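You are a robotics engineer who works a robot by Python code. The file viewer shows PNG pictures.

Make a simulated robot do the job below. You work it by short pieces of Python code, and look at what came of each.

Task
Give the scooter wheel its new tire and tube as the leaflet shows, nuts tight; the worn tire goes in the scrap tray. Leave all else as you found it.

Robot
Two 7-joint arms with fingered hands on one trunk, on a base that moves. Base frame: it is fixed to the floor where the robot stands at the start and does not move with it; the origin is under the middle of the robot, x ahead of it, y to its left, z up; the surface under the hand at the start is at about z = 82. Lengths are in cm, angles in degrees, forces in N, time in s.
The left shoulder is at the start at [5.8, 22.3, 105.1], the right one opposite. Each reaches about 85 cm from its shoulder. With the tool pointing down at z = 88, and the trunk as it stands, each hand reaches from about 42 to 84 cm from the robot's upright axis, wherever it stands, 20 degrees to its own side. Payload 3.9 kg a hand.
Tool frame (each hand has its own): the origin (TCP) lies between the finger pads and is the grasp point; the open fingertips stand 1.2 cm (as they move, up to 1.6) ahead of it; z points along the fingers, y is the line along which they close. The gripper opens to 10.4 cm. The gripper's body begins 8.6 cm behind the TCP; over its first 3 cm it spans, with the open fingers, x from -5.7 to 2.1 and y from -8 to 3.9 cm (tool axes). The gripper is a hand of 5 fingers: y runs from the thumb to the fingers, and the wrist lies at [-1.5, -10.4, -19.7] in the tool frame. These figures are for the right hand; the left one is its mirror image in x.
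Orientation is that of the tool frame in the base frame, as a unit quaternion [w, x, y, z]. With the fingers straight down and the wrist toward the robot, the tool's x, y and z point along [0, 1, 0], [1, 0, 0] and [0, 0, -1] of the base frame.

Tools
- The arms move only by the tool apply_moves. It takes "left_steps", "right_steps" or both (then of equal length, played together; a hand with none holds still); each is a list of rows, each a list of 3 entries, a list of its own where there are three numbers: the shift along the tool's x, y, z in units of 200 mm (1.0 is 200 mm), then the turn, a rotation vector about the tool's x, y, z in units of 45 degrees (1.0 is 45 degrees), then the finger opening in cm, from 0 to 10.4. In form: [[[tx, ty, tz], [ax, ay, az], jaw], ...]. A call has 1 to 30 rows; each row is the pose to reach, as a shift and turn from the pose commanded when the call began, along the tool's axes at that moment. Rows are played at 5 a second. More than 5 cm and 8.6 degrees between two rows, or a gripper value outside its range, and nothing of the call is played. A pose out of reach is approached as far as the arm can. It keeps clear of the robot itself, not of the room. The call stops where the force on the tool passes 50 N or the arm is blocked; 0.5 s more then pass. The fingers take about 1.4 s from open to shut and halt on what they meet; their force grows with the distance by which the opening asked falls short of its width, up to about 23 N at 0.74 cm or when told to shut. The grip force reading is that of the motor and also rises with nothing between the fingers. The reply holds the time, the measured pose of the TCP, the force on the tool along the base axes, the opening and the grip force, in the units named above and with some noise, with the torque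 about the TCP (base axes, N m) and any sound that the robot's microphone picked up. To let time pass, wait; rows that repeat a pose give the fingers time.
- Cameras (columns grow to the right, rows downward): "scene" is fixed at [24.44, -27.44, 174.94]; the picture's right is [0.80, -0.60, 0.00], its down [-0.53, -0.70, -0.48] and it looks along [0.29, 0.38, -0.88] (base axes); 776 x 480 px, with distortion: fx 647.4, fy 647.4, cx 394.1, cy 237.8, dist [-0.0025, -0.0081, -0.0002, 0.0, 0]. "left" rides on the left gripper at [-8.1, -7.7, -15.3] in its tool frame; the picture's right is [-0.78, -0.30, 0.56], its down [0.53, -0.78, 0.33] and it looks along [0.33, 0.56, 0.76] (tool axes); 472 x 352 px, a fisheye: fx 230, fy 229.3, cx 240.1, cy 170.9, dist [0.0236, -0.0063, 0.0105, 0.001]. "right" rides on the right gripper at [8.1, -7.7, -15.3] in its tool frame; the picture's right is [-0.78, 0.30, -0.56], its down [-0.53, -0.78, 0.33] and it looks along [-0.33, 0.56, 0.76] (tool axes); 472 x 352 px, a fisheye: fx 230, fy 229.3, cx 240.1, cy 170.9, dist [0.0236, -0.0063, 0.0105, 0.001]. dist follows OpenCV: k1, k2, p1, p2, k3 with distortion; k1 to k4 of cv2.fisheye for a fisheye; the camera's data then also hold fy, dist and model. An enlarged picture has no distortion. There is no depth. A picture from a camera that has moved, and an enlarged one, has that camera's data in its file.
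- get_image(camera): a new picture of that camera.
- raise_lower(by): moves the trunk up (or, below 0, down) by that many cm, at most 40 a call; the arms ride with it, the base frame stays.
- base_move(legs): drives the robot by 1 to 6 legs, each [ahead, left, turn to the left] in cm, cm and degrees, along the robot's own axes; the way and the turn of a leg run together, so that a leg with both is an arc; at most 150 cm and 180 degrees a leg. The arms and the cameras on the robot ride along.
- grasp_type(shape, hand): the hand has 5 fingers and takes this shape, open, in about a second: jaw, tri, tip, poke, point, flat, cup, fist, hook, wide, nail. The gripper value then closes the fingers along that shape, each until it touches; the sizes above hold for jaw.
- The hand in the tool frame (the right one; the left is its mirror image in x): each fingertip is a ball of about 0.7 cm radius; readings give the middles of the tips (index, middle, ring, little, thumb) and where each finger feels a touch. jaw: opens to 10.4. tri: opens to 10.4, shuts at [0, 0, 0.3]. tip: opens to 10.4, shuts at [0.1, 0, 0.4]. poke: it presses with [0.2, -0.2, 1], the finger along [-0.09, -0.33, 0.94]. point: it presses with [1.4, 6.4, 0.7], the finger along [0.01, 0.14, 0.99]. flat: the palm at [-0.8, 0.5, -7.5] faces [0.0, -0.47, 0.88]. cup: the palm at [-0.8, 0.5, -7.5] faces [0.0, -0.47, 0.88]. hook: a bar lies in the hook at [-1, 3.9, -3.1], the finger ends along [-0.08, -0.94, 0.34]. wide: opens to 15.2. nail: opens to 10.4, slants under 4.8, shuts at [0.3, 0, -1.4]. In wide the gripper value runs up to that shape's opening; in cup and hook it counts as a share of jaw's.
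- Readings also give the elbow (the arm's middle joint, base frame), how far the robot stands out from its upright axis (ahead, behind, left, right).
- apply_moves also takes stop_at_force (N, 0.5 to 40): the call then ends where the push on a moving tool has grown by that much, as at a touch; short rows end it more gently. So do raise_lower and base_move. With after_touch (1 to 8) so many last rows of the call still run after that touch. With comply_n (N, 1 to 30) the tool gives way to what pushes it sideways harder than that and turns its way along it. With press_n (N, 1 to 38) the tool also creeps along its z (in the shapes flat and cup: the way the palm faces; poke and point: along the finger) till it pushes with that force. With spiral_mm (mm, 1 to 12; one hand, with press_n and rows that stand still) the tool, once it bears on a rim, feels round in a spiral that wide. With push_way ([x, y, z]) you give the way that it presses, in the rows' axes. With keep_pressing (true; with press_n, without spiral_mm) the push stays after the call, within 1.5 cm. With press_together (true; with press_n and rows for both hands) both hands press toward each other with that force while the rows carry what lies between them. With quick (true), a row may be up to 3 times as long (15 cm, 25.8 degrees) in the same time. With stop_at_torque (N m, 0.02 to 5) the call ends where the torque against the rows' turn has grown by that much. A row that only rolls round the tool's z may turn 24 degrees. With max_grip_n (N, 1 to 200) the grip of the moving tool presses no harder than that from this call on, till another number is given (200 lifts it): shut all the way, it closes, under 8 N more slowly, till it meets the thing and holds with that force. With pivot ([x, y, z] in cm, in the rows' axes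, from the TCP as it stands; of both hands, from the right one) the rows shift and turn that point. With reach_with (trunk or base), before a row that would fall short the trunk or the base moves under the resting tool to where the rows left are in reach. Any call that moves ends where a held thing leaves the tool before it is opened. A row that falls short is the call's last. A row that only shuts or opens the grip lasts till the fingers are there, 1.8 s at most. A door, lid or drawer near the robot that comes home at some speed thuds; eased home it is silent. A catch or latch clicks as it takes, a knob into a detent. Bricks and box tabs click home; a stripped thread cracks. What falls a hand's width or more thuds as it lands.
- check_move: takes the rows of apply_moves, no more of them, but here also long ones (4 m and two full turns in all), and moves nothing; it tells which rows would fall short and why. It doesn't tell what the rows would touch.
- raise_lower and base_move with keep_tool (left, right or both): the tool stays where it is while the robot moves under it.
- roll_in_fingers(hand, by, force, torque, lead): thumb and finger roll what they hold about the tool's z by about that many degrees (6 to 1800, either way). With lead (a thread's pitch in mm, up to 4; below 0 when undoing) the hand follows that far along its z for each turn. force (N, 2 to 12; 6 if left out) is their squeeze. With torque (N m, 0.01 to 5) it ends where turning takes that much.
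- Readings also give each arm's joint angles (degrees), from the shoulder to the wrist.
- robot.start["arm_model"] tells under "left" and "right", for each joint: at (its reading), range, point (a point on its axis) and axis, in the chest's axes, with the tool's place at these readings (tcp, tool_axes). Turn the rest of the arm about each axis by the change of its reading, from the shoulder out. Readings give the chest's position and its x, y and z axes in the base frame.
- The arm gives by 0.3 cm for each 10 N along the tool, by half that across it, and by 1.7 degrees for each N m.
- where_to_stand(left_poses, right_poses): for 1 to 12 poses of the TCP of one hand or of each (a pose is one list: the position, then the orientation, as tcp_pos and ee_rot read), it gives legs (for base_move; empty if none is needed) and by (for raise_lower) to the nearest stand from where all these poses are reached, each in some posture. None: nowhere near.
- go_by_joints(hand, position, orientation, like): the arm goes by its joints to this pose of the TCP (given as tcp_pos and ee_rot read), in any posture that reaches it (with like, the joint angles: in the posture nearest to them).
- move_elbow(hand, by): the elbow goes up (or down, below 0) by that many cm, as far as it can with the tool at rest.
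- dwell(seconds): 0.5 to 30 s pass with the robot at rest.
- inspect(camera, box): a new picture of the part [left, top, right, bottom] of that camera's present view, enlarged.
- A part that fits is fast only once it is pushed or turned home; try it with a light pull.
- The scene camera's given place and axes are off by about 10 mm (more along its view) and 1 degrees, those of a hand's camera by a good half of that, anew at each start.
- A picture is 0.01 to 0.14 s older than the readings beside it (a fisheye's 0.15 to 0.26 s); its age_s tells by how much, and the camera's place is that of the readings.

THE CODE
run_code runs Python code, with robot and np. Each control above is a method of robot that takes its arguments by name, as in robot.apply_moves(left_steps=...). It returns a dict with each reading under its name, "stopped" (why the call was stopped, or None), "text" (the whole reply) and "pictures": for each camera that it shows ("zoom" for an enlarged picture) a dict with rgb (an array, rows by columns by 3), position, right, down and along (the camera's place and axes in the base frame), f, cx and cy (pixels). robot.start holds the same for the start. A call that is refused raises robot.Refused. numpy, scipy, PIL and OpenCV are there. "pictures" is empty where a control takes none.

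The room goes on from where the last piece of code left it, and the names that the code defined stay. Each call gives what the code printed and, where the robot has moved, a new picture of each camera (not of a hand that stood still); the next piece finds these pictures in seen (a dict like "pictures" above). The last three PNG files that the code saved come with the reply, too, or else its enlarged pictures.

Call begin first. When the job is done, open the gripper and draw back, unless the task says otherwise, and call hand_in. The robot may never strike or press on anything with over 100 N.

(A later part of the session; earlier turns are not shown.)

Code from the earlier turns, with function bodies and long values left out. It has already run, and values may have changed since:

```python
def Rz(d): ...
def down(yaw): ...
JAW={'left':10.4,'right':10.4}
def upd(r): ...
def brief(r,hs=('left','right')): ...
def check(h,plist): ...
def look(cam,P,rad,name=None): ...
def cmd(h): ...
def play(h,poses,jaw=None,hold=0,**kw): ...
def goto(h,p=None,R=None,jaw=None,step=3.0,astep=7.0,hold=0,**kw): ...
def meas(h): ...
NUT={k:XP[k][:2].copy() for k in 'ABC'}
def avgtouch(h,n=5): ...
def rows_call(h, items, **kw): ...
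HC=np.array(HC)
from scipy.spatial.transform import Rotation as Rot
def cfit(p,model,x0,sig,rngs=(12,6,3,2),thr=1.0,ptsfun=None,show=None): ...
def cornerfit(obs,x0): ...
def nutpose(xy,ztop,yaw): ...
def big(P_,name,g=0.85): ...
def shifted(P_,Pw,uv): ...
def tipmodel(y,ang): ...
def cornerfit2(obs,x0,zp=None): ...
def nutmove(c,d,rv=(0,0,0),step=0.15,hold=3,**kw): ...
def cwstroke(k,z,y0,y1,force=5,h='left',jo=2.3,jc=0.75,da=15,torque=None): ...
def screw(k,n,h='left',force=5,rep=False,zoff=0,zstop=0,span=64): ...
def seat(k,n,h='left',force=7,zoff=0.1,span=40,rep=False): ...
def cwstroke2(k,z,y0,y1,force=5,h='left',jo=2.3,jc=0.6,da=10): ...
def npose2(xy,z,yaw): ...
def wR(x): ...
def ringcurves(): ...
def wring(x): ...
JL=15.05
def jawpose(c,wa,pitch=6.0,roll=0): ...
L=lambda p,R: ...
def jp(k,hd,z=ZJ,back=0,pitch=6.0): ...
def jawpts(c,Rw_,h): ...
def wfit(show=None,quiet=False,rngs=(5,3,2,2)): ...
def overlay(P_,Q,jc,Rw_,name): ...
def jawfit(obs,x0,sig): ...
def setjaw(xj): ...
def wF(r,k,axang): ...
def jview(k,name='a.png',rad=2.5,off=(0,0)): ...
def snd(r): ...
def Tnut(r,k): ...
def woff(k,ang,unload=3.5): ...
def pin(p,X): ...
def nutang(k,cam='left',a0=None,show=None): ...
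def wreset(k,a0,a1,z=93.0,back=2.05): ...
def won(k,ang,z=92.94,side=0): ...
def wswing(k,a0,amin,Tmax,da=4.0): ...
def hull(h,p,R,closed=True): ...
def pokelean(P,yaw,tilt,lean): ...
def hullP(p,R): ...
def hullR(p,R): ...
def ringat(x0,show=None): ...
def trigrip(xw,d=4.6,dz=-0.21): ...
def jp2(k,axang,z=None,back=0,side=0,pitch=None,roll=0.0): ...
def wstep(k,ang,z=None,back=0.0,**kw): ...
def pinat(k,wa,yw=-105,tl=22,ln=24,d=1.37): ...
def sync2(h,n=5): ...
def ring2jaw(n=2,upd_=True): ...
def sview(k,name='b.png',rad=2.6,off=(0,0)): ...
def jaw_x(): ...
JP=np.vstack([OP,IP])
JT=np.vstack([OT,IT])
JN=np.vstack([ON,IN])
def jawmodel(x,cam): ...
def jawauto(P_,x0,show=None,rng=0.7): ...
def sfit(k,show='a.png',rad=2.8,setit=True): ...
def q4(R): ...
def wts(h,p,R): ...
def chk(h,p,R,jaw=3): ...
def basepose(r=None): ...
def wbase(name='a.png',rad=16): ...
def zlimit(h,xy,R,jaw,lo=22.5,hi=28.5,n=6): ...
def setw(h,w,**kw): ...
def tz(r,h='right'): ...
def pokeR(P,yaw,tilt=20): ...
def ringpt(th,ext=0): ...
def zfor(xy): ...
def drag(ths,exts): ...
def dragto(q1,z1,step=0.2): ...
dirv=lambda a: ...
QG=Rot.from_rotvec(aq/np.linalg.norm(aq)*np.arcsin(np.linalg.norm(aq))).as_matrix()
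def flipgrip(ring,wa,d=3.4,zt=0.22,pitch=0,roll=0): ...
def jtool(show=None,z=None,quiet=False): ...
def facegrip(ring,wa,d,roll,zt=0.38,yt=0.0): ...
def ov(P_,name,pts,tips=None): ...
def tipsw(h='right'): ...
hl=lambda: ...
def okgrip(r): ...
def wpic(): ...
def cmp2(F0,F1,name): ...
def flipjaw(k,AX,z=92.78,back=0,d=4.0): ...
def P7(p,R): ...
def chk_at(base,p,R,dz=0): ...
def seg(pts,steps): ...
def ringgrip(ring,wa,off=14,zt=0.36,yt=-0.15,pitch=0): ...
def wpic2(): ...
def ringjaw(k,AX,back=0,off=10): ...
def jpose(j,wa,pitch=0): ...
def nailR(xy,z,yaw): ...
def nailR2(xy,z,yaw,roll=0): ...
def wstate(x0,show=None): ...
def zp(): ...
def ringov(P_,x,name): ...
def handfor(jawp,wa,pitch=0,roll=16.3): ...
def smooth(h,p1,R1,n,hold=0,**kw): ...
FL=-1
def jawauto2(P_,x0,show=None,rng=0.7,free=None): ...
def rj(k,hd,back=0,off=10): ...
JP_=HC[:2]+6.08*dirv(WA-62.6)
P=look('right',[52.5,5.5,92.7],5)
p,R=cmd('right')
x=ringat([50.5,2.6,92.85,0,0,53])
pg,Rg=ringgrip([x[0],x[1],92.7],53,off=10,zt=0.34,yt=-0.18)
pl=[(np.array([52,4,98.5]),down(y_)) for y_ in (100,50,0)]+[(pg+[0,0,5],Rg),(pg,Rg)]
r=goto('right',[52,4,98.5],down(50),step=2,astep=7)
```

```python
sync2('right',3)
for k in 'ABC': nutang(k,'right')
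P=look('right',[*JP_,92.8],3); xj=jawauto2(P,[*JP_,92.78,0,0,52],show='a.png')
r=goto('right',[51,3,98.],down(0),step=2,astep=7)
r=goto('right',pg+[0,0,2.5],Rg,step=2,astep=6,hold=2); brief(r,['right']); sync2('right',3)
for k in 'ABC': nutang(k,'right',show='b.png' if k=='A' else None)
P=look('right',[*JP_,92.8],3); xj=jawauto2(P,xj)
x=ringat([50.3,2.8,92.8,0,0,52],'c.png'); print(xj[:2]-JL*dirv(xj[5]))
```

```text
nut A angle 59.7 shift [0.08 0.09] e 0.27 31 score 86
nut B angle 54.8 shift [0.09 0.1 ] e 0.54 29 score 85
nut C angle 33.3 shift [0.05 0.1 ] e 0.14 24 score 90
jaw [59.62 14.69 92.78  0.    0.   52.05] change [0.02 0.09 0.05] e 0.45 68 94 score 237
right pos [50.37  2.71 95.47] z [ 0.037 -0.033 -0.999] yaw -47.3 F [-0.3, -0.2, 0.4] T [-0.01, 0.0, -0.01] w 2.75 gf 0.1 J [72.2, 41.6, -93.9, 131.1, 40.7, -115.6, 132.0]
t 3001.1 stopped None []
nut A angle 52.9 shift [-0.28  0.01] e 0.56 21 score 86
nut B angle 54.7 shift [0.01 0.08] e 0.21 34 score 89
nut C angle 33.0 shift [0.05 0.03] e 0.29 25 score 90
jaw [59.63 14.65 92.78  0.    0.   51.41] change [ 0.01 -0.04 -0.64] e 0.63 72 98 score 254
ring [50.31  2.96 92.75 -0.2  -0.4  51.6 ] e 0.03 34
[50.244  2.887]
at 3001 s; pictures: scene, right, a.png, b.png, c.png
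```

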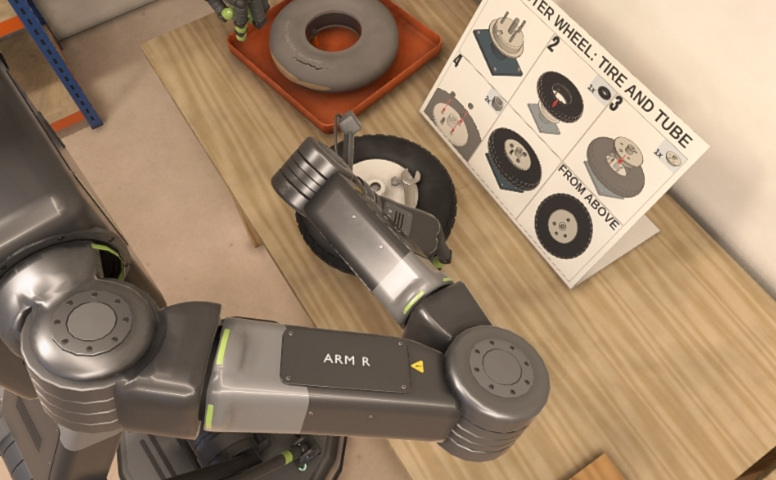

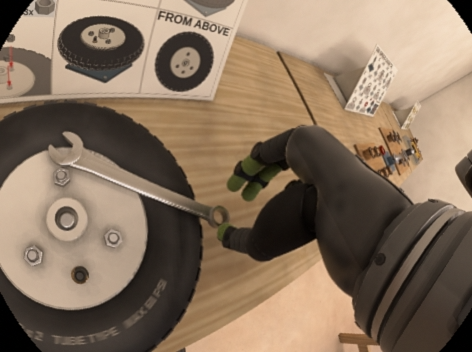

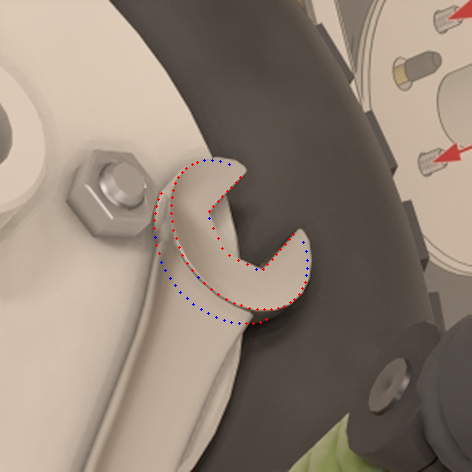

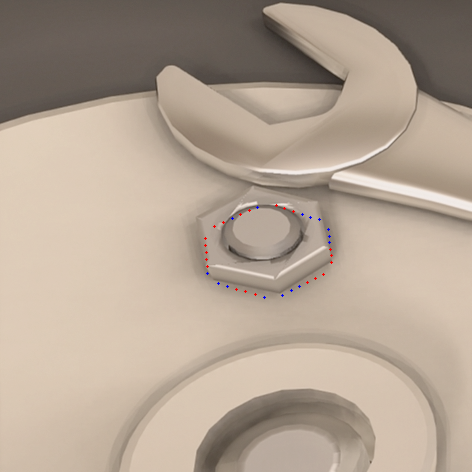

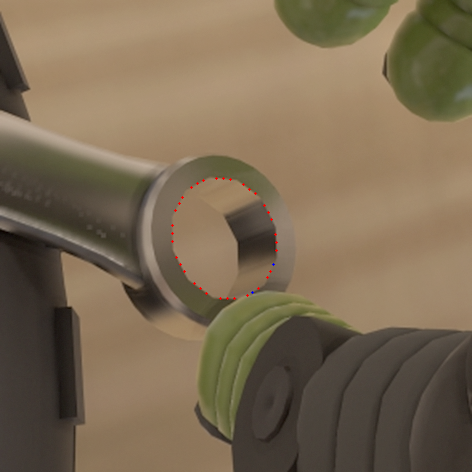

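```python
pg,Rg=ringgrip([50.29,2.94,92.66],51.6,off=10,zt=0.34,yt=-0.18)
print(chk('right',pg,Rg,2.9))
r=goto('right',pg+[0,0,1.3],Rg,step=0.5,astep=2,hold=1)
r=goto('right',pg,Rg,step=0.2,hold=3,stop_at_force=2); brief(r,['right']); print(r.get('right_mean force'),r['right_fingertips'])
p_,R_=meas('right'); print(p_-pg,Rot.from_matrix(R_@Rg.T).as_rotvec(degrees=True))
P=look('right',[50.3,2.95,92.8],3); big(P,'a.png')
P=look('left',[50.3,2.95,92.8],3.5); big(P,'b.png')
```

```text
OK
right pos [50.4   2.83 93.07] z [ 0.04  -0.027 -0.999] yaw -48.3 F [0.5, -1.2, -0.2] T [0.01, -0.01, 0.01] w 2.75 gf 0.0 J [77.7, 39.7, -104.7, 128.9, 42.2, -109.5, 139.4]
t 3004.2 stopped None []
[0.09, 0.08, -0.33] [[0.86, 2.2, 0.47], [-0.83, 2.06, 0.43], [-2.55, -0.66, -5.56], [-3.63, -0.81, -6.12], [-0.04, -2.22, 0.35]]
[ 0.042 -0.07  -0.014] [-0.147 -0.025  0.024]
at 3004 s; pictures: scene, right, a.png, b.png
```

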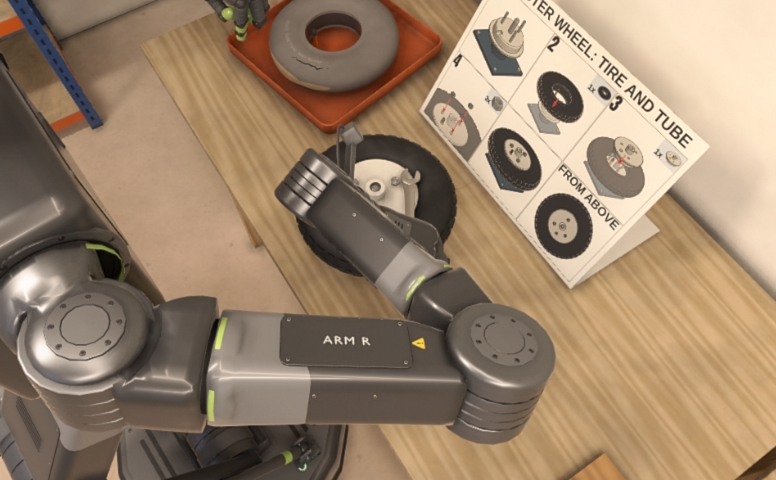

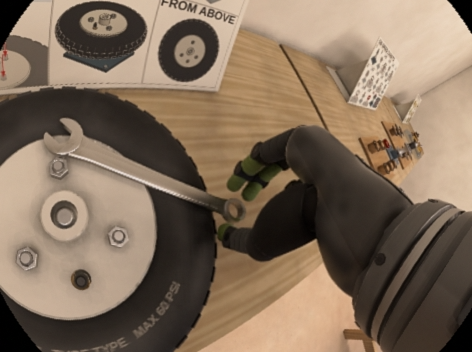

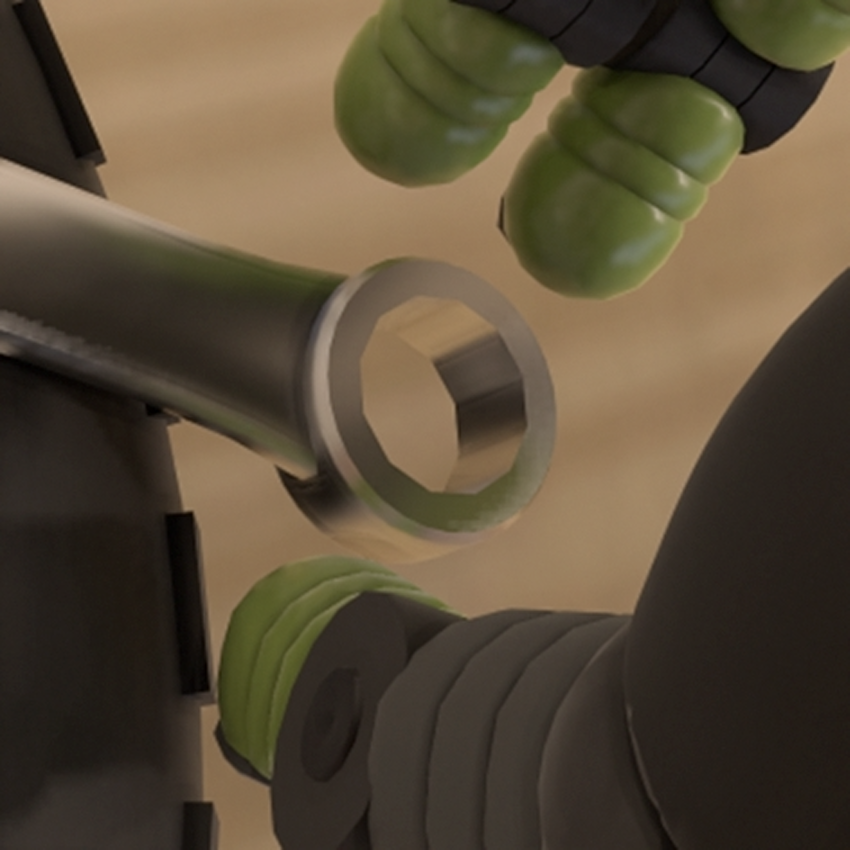

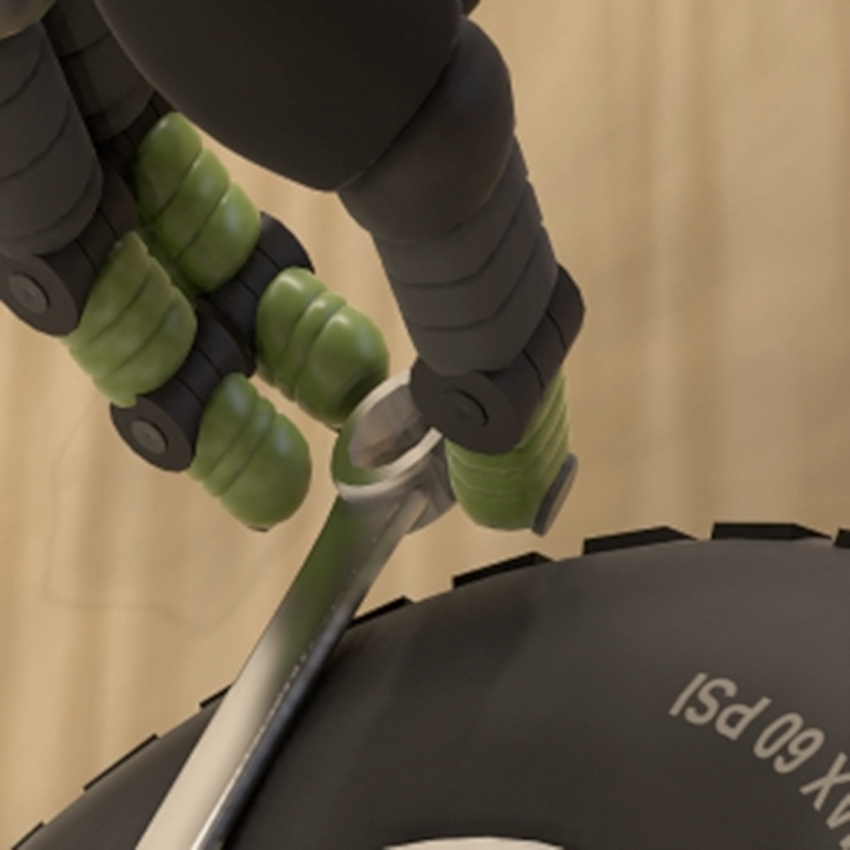

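```python
p,R=cmd('right')
r=rows_call('right',[(p,R,w) for w in (2.5,2.2,1.9,1.5,0,0,0)],max_grip_n=7); print(r['right_gripper_width'],r['right_gripper_force'],tz(r),r.get('right_mean force'))
P=look('right',[*JP_,92.8],3); xj=jawauto2(P,xj)
r=rows_call('right',[(p,R,0)]*5,max_grip_n=15); print(r['right_gripper_width'],r['right_gripper_force'],tz(r),r.get('right_mean force'),r['right_fingertips'])
T=avgtouch('right',3)
P=look('right',[*JP_,92.8],3); xj=jawauto2(P,xj,show='c.png')
x=ringat([50.3,2.95,92.75,0,0,51.6]); p_,R_=meas('right'); print(R_.T@(x[:3]-p_))
P=look('right',[50.3,2.95,92.8],3); big(P,'a.png')
P=look('left',[55,9,92.8],8); big(P,'b.png')
```

```text
1.62 5.0 [[0.78, 0.96, 0.37], [-0.51, 1.04, 0.34], None, None, [0.17, -0.82, 0.27]] [0.01, -0.11, 0.22]
jaw [59.7  14.56 92.78  0.    0.   51.53] change [ 0.07 -0.09  0.12] e 0.48 71 98 score 259
1.5 10.2 [[0.82, 1.0, 0.4], [-0.49, 0.94, 0.35], None, None, [0.21, -0.68, 0.21]] [0.11, -0.55, 0.51] [[0.79, 1.59, 0.34], [-0.87, 1.32, 0.3], [-2.52, -0.42, -6.51], [-3.69, -0.55, -6.99], [0.13, -1.25, 0.26]]
  touch [[0.83, 1.03, 0.37], [-0.49, 0.96, 0.29], None, None, [0.21, -0.69, 0.2]] F [-0.1   -0.033  0.5  ] w 1.5
jaw [59.64 14.64 92.78  0.    0.   52.02] change [-0.07  0.08  0.5 ] e 0.50 77 99 score 263
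ring [50.64  2.76 92.66  0.34 -0.91 52.75] e 0.16 33
[0.174 0.098 0.376]
at 3009 s; pictures: scene, right, c.png, a.png, b.png
```

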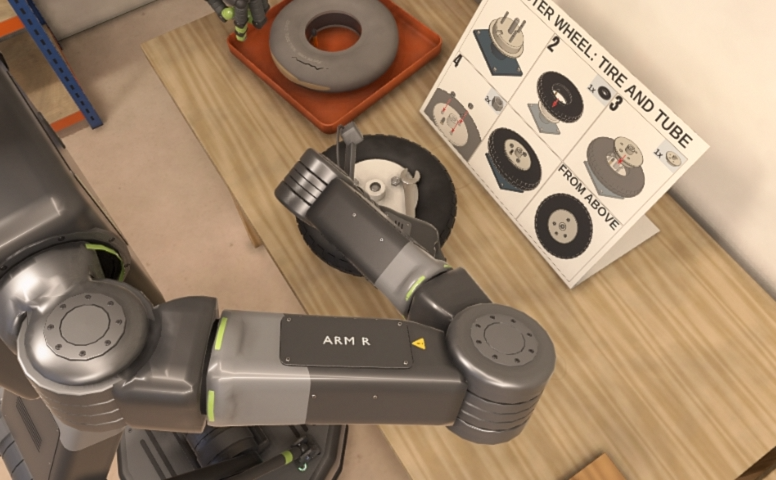

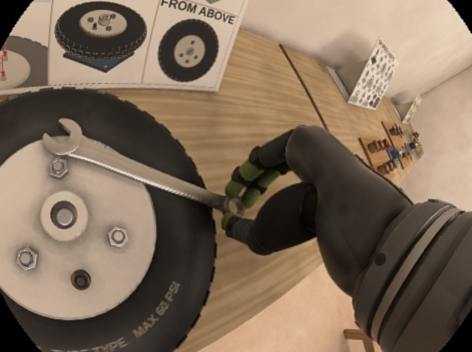

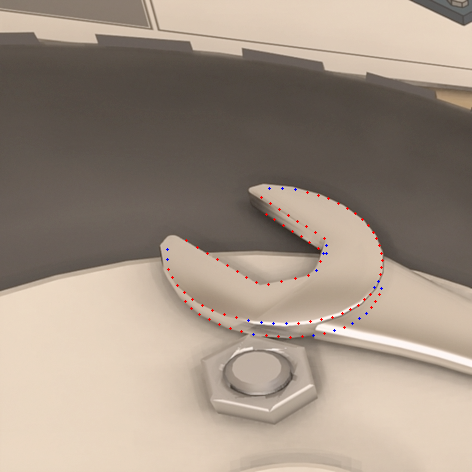

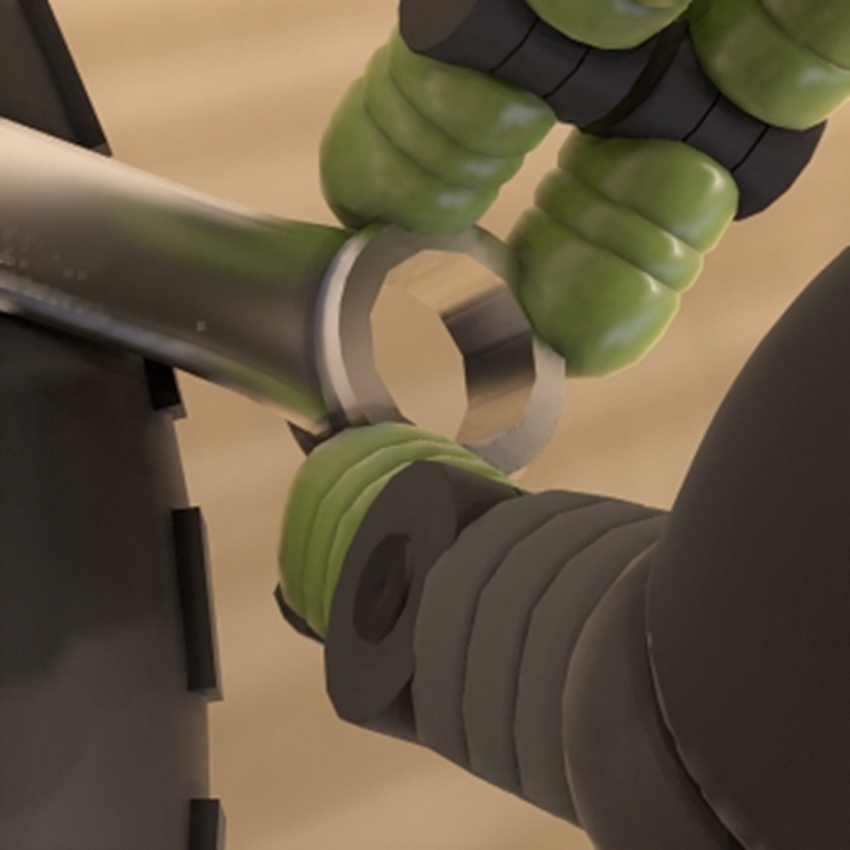

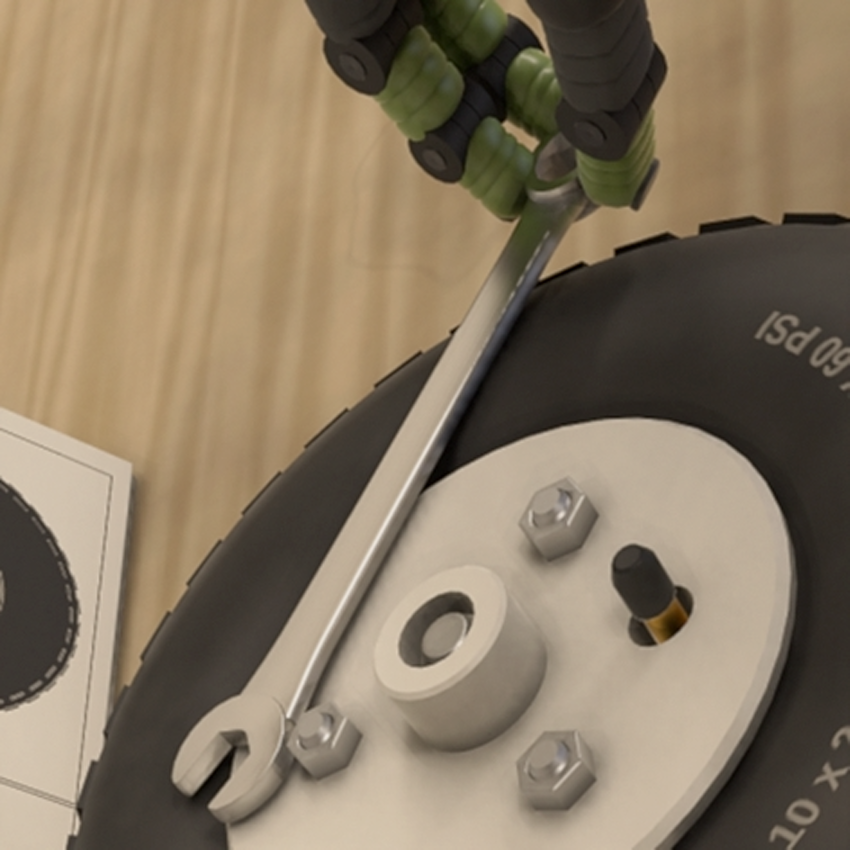

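```python
GR=np.array([0.15,0.10,0.35]); DQ=np.diag([1.,-1,-1])@QG
W={'off':11.1,'jl':JL,'j':np.array([59.64,14.64]),'wa':52.7,'zr':92.82}
def wpose(j,wa,zr=None):
    R_=Rz(wa-W['off'])@DQ; rg_=np.r_[np.array(j)-W['jl']*dirv(wa),zr or W['zr']]
    return rg_-R_@GR,R_
def wmeas(show=None,upd_=True,rng=0.7,z=92.78,cam='right'):
    P_=look(cam,[*W['j'],92.8],3); x_=jawauto2(P_,[*W['j'],z,0,0,W['wa']],show=show,rng=rng)
    p_,R_=cmd('right'); rg_=p_+R_@GR; v=x_[:2]-rg_[:2]; wa_=np.degrees(np.arctan2(v[1],v[0])); Rh=R_@DQ.T; ha=np.degrees(np.arctan2(Rh[1,0],Rh[0,0]))
    off=(wa_-ha+180)%360-180; print('   wa %.1f off %.2f jl %.2f r %.2f'%(wa_,off,np.linalg.norm(v),np.linalg.norm(x_[:2]-HC[:2])))
    if upd_: W.update(off=off,jl=np.linalg.norm(v),j=x_[:2].copy(),wa=W['wa']+(wa_-W['wa']+180)%360-180)
    return x_
def wmove(j,wa,step=0.3,astep=1.5,zr=None,hold=1,pre=None,**kw):
    j=np.array(j,float); j0,w0=W['j'],W['wa']; n=int(max(1,np.ceil(np.linalg.norm(j-j0)/step),np.ceil(abs(wa-w0)/astep)))
    r=play('right',[wpose(j0+(j-j0)*(i+1)/n,w0+(wa-w0)*(i+1)/n,zr) for i in range(n)],None,hold,**kw)
    if r['stopped']: print('STOPPED',r['stopped']); sync2('right',3); p_,R_=cmd('right'); Rh=R_@DQ.T; wa_=np.degrees(np.arctan2(Rh[1,0],Rh[0,0]))+W['off']; wa_=w0+(wa_-w0+180)%360-180; W.update(wa=wa_,j=(p_+R_@GR)[:2]+W['jl']*dirv(wa_))
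    else: W.update(j=j,wa=wa)
    print('  w',r['right_gripper_width'],'gf',r['right_gripper_force'],'F',r.get('right_mean force',r['right_wrist_force']),tz(r),'J',r['right_joint angles'][4:],snd(r)); return r
wmeas()
r=wmove(W['j']+[0.05,-0.3],W['wa'],stop_at_force=4)
r=wmove([58.9,13.1],58,stop_at_force=4); wmeas('a.png')
r=wmove([58.7,13.0],85,stop_at_force=4); wmeas('b.png')
```

```text
jaw [59.63 14.63 92.78  0.    0.   52.5 ] change [-0.01 -0.01 -0.2 ] e 0.51 75 99 score 263
   wa 52.5 off 10.94 jl 14.87 r 6.10
  w 1.49 gf 10.2 F [0.7, 0.9, -0.5] [[0.68, 0.99, 0.39], [-0.4, 1.0, 0.33], None, None, [0.2, -0.77, 0.28]] J [42.2, -109.3, 139.0] []
  w 1.41 gf 10.4 F [0.4, -0.5, -0.7] [[0.83, 0.97, 0.37], [-0.47, 0.86, 0.35], None, None, [0.13, -0.82, 0.32]] J [38.0, -103.1, 132.3] []
jaw [58.59 13.42 92.78  0.    0.   60.71] change [-0.31  0.32  2.71] e 0.71 78 99 score 265
   wa 59.7 off 12.59 jl 14.99 r 5.44
  w 1.4 gf 10.2 F [0.0, 0.6, -0.6] [[0.73, 1.06, 0.44], [-0.43, 0.88, 0.33], None, None, [0.32, -0.83, 0.37]] J [31.7, -73.9, 101.8] []
jaw [58.65 13.03 92.78  0.    0.   85.87] change [-0.05  0.03  0.87] e 0.83 76 98 score 260
   wa 85.2 off 12.80 jl 15.01 r 5.66
at 3015 s; pictures: scene, right, a.png, b.png
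```

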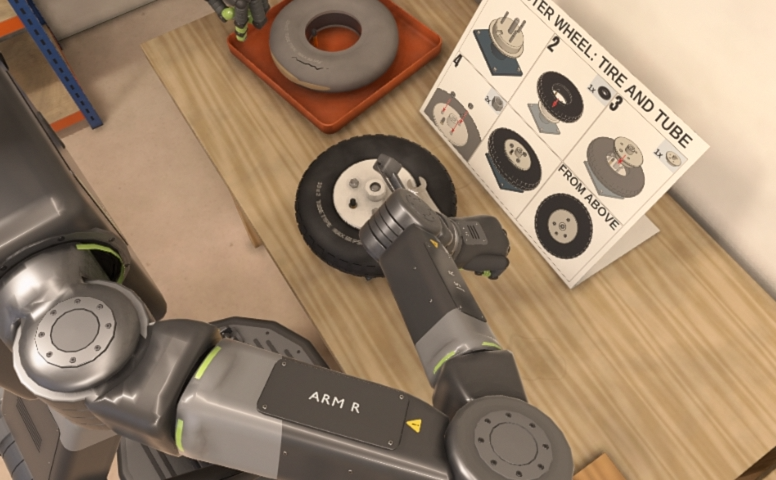

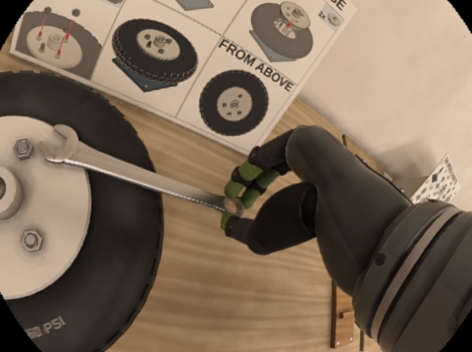

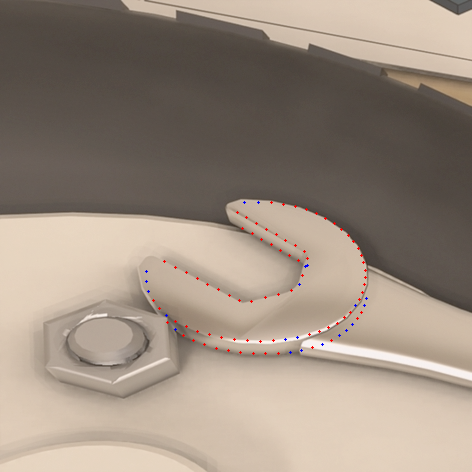

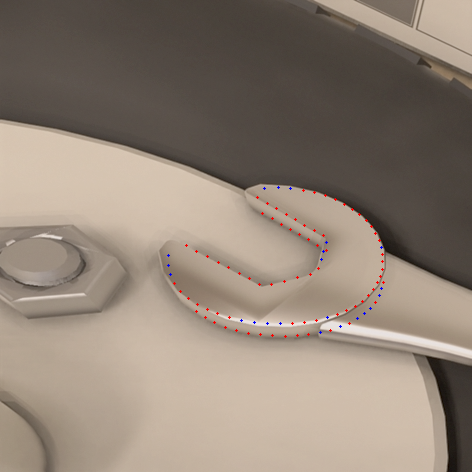

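```python
NA=np.array(NUT['A'][:2])+[0.03,0.04]
r=wmove([58.6,13.0],110,stop_at_force=4)
if not r['stopped']: r=wmove(NA-2.55*dirv(120),135,stop_at_force=4)
wmeas('a.png'); an,sh=nutang('A','right',show='b.png')
P=look('scene',[66,6,93],12); big(P,'c.png')
```

```text
w 1.51 gf 10.4 F [0.0, 0.7, 0.5] [[0.81, 1.03, 0.33], [-0.52, 0.87, 0.32], None, None, [0.29, -0.69, 0.18]] J [40.8, -45.5, 72.3] []
  w 1.5 gf 10.7 F [0.4, 0.1, -0.4] [[0.76, 1.05, 0.38], [-0.56, 0.88, 0.35], None, None, [0.24, -0.7, 0.21]] J [78.1, -22.4, 24.6] []
jaw [ 58.66  13.26  92.78   0.     0.   134.42] change [ 0.13  0.1  -0.58] e 0.58 66 98 score 260
   wa 134.4 off 12.16 jl 14.99 r 5.57
nut A angle 59.5 shift [ 0.03 -0.08] e 0.23 36 score 90
at 3023 s; pictures: scene, right, a.png, b.png, c.png
```

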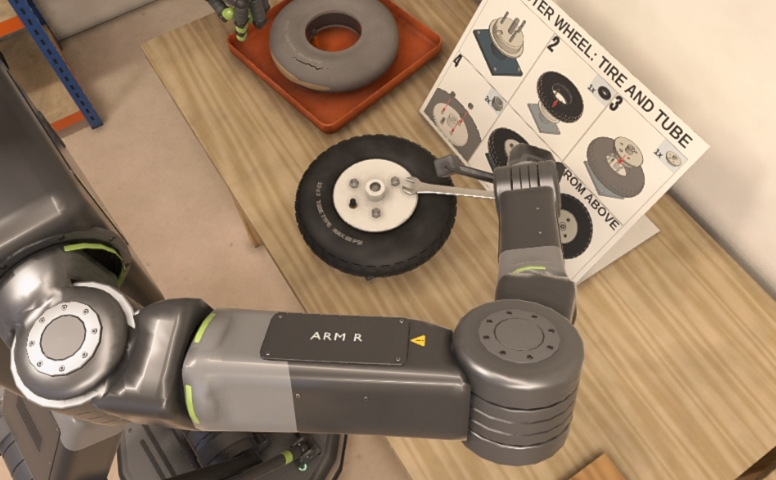

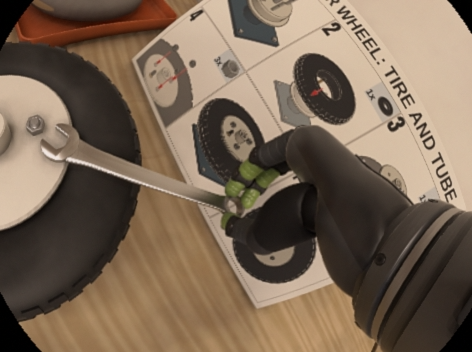

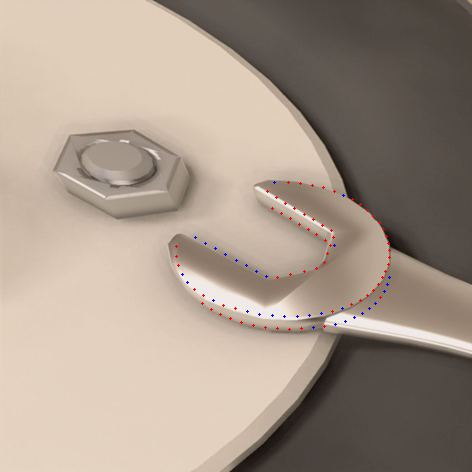

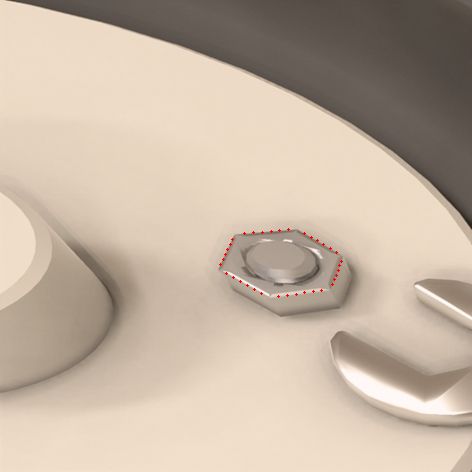

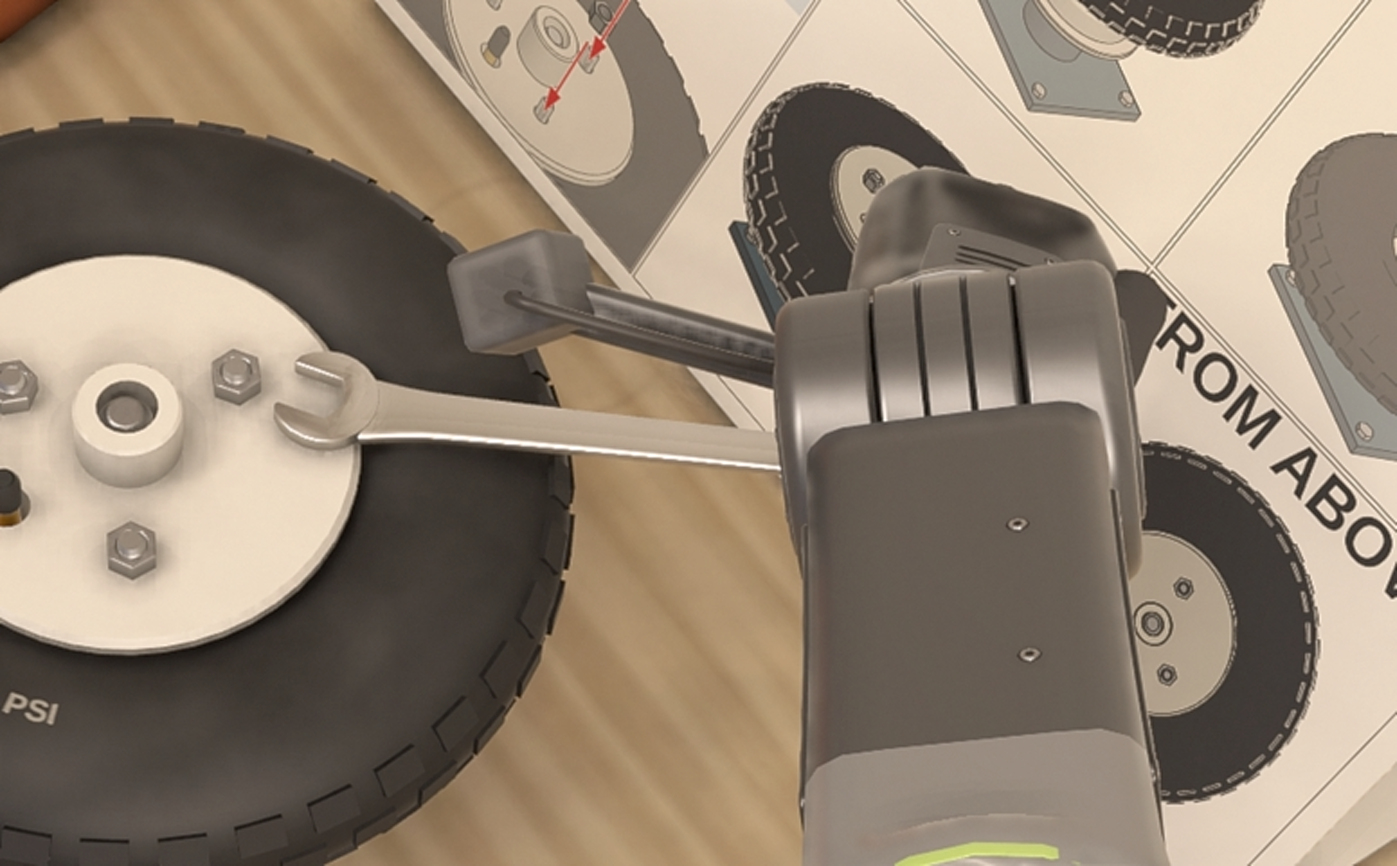

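```python
def jawfull(P_,x0,sig=(1,1,0.3,6,0.5,0.7),show=None,rngs=(7,5,3,2)):
    m=np.array([1,FL,1.]); x0=np.array(x0,float)
    Rj=wR(x0)@Rz(15*FL); v=Rj.T@(np.array(P_['position'])-x0[:3]); vis=((JN*m)@v)>0.15*np.linalg.norm(v)
    M=np.vstack([JP*m+[0,0,.28],(JP*m)[vis]-[0,0,.28]]); TT=np.vstack([JT*m,(JT*m)[vis]])
    def mod(x):
        Rj=wR(x)@Rz(15*FL); return M@Rj.T+x[:3],TT@Rj.T,np.zeros(len(M))
    x_,e,n,N_=cfit(P_,mod,x0,sig,rngs=rngs,thr=0.6,show=show); print('full',x_.round(2),'e %.2f'%e,n,N_); return x_
P=look('right',[*W['j'],92.8],2.4); xf=jawfull(P,[*W['j'],92.78,0,0,W['wa']],show='a.png')
P=look('left',[*W['j'],92.8],2.4); xl=jawfull(P,xf,show='b.png'); big(P,'c.png')
```

```text
full [ 58.62  13.17  92.92  -1.    -0.36 134.53] e 0.81 78 98
full [ 58.73  13.12  92.77  -6.48  -0.49 134.58] e 0.79 47 88
at 3023 s; pictures: a.png, b.png, c.png
```

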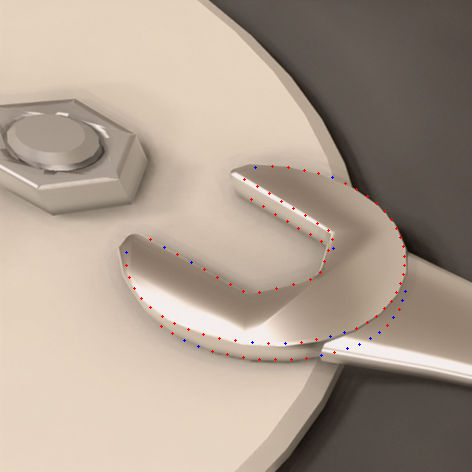

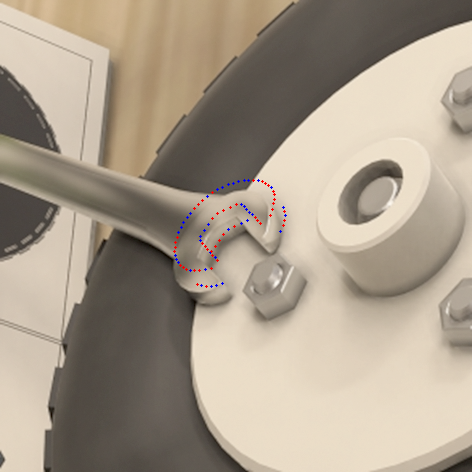

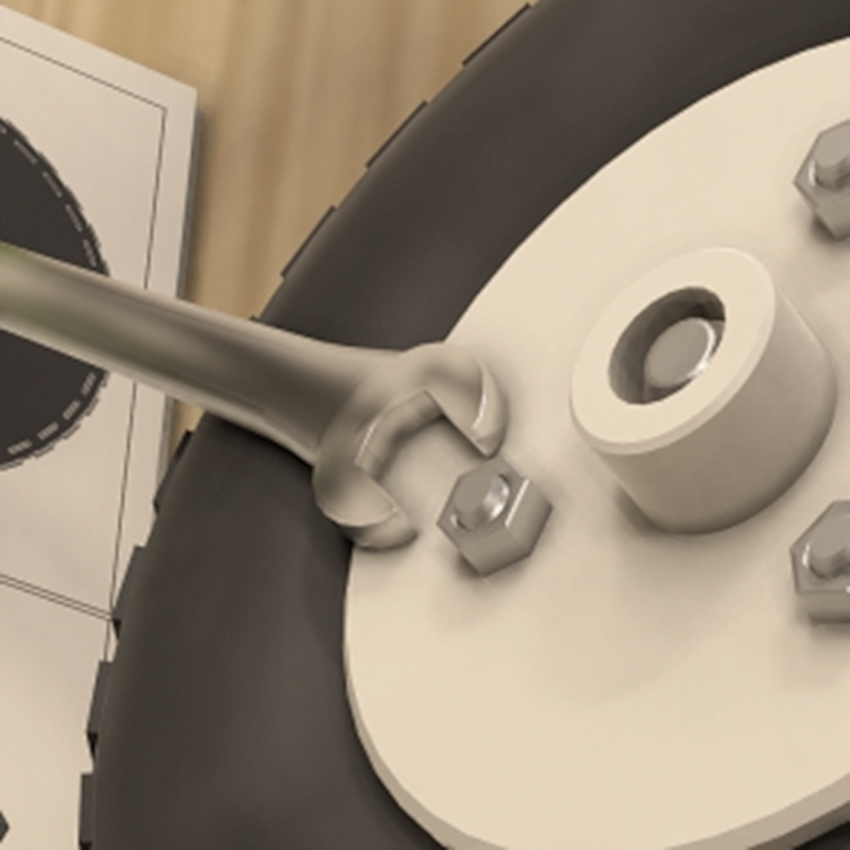

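```python
def relnut(k,z=92.82,show=None):
    an,sh=nutang(k,'right'); N=np.array(NUT[k][:2])+sh
    if np.linalg.norm(sh)>0.2: print('   poor nut fit'); N=np.array(NUT[k][:2])+[0.03,0]
    x_=wmeas(show,z=z,rng=0.5); AX=W['wa']+15*FL; v=N-W['j']
    print('   AX %.1f (mod60 %.1f) nut %.1f along %.2f lateral %.2f'%(AX,AX%60,an,v@dirv(AX),v@dirv(AX+90))); return N,an
NA=np.array([57.25,15.27]); wmeas(z=92.82)
r=wmove(NA-2.3*dirv(119.6),134.6,step=0.1,stop_at_force=3)
r=wmove(NA-1.65*dirv(119.6),134.6,step=0.1,hold=2,stop_at_force=3)
N,an=relnut('A',show='a.png')
P=look('right',[*NA,92.9],2.2); big(P,'b.png'); P=look('scene',[*NA,92.9],2.5); big(P,'c.png')
```

```text
jaw [ 58.65  13.23  92.82   0.     0.   133.63] change [-0.01 -0.03 -0.74] e 0.75 77 98 score 264
   wa 134.5 off 12.28 jl 14.97 r 5.57
  w 1.5 gf 10.3 F [0.5, -0.3, -0.4] [[0.77, 1.04, 0.41], [-0.5, 0.9, 0.29], None, None, [0.18, -0.72, 0.23]] J [76.7, -22.6, 25.9] []
  w 1.5 gf 11.0 F [0.46, -0.37, -0.46] [[0.86, 1.18, 0.37], [-0.52, 0.94, 0.27], None, None, [0.25, -0.61, 0.23]] J [74.4, -23.2, 28.5] []
nut A angle 59.6 shift [-0.03 -0.02] e 0.21 36 score 90
jaw [ 58.14  14.    92.82   0.     0.   132.58] change [ 0.07  0.17 -2.02] e 0.69 72 98 score 254
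   wa 134.0 off 11.63 jl 15.04 r 4.80
   AX 119.0 (mod60 59.0) nut 59.6 along 1.61 lateral 0.20
at 3026 s; pictures: scene, right, a.png, b.png, c.png
```

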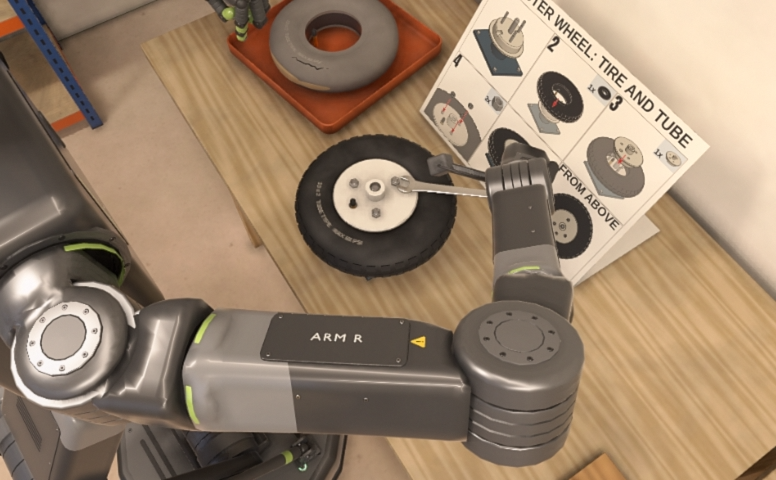

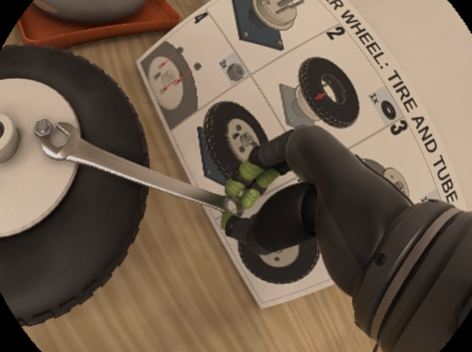

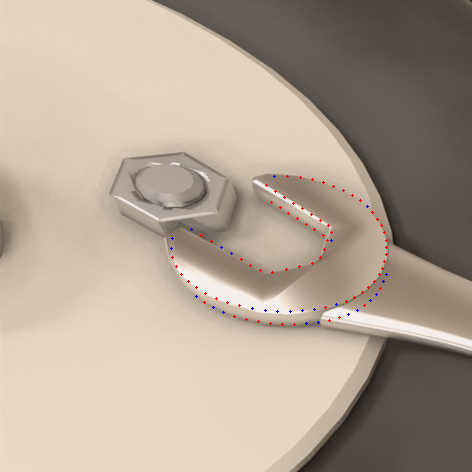

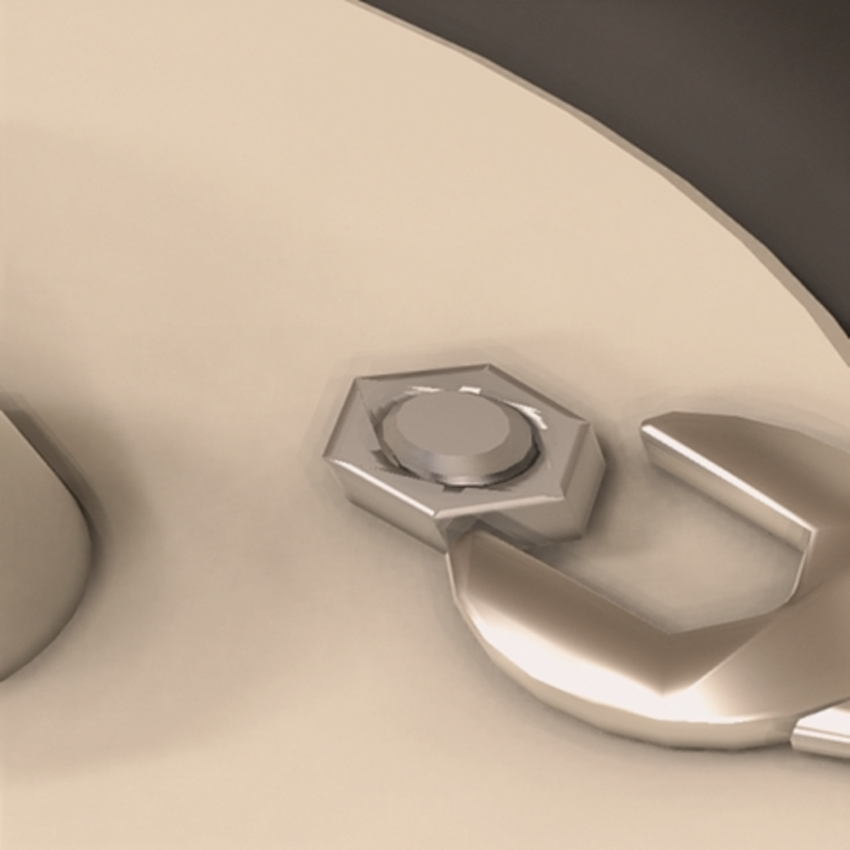

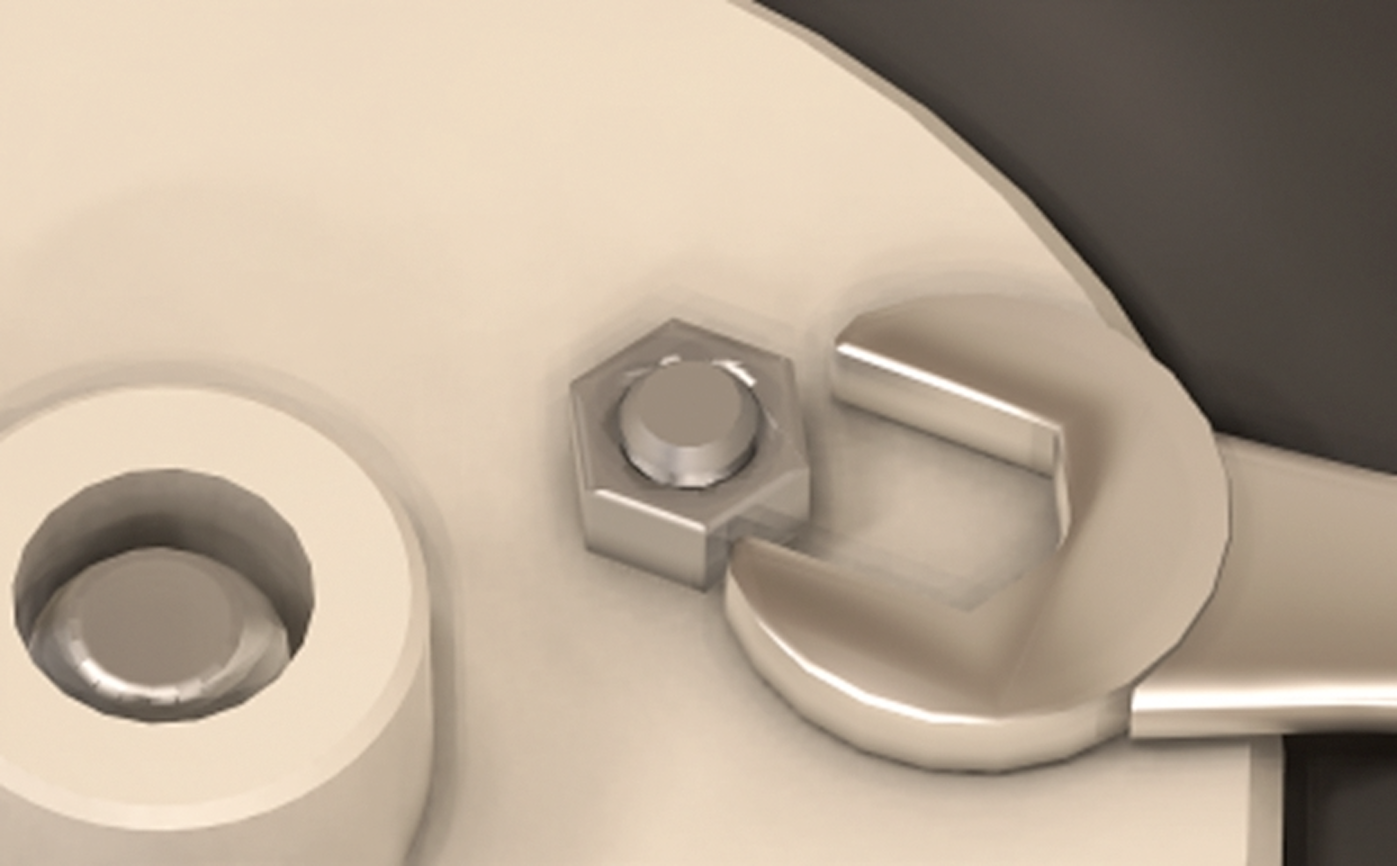

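```python
def servo(k,AX,back,n=5,tol=0.05):
    for i in range(n):
        N,an=relnut(k); v=N-W['j']; lat=v@dirv(AX+90); al=v@dirv(AX)
        if abs(lat)<tol and abs(al-back)<0.2: break
        wmove(N-back*dirv(AX),AX-15*FL,step=0.1,astep=0.5,hold=2,stop_at_force=3)
    return N,an
r=wmove(W['j']-0.25*dirv(119.6),W['wa'],step=0.1)
N,an=servo('A',119.6,1.75)
P=look('right',[*NA,92.9],2.2); big(P,'b.png'); P=look('scene',[*NA,92.9],2.5); big(P,'c.png')
```

```text
w 1.5 gf 10.0 F [-0.6, 0.4, -1.0] [[0.84, 1.12, 0.37], [-0.47, 0.87, 0.29], None, None, [0.29, -0.72, 0.21]] J [74.9, -23.0, 27.8] []
nut A angle 59.6 shift [-0.05 -0.09] e 0.25 36 score 90
jaw [ 58.23  13.87  92.82   0.     0.   133.05] change [-0.03  0.09 -0.91] e 0.57 75 99 score 267
   wa 133.8 off 11.47 jl 15.13 r 4.94
   AX 118.8 (mod60 58.8) nut 59.6 along 1.71 lateral 0.28
  w 1.5 gf 10.7 F [0.22, -0.38, -0.41] [[0.76, 1.1, 0.39], [-0.55, 0.88, 0.31], None, None, [0.25, -0.74, 0.14]] J [77.9, -22.6, 24.4] []
nut A angle 59.7 shift [-0.03  0.  ] e 0.23 36 score 90
jaw [ 58.25  13.84  92.82   0.     0.   133.25] change [ 0.22  0.12 -1.35] e 0.58 75 98 score 262
   wa 133.7 off 10.55 jl 15.06 r 4.97
   AX 118.7 (mod60 58.7) nut 59.7 along 1.82 lateral 0.22
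  w 1.49 gf 10.7 F [0.28, 0.24, 0.17] [[0.75, 1.13, 0.46], [-0.54, 0.98, 0.31], None, None, [0.24, -0.71, 0.2]] J [78.3, -22.5, 23.3] []
nut A angle 59.7 shift [-0.1  -0.11] e 0.24 36 score 90
jaw [ 57.91  13.65  92.82   0.     0.   133.97] change [-0.14 -0.15 -0.63] e 0.65 74 99 score 262
   wa 135.4 off 11.34 jl 15.05 r 4.73
   AX 120.4 (mod60 0.4) nut 59.7 along 1.76 lateral -0.11
  w 1.41 gf 11.0 F [0.36, -0.14, -0.48] [[0.8, 1.0, 0.49], [-0.49, 0.9, 0.44], None, None, [0.1, -0.78, 0.17]] J [77.4, -22.8, 24.5] []
nut A angle 59.1 shift [-0.01 -0.08] e 0.23 28 score 90
jaw [ 57.67  13.16  92.82   0.     0.   135.08] change [-0.31 -0.54  0.48] e 0.75 73 98 score 250
   wa 136.9 off 13.64 jl 14.89 r 4.75
   AX 121.9 (mod60 1.9) nut 59.1 along 2.02 lateral -0.71
  w 1.5 gf 10.7 F [-0.09, 0.11, -0.24] [[0.66, 0.94, 0.43], [-0.57, 0.91, 0.29], None, None, [0.13, -0.72, 0.19]] J [72.5, -24.0, 30.9] []
nut A angle 59.8 shift [-0.05 -0.05] e 0.30 36 score 90
jaw [ 57.6   13.28  92.82   0.     0.   135.55] change [-0.47 -0.44  0.95] e 0.51 68 98 score 262
   wa 137.1 off 16.11 jl 14.92 r 4.62
   AX 122.1 (mod60 2.1) nut 59.8 along 1.92 lateral -0.69
  w 1.5 gf 10.4 F [0.08, 0.25, -0.08] [[0.63, 1.02, 0.36], [-0.53, 1.0, 0.3], None, None, [0.19, -0.87, 0.25]] J [66.8, -26.2, 37.7] []
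at 3035 s; pictures: scene, right, b.png, c.png
```

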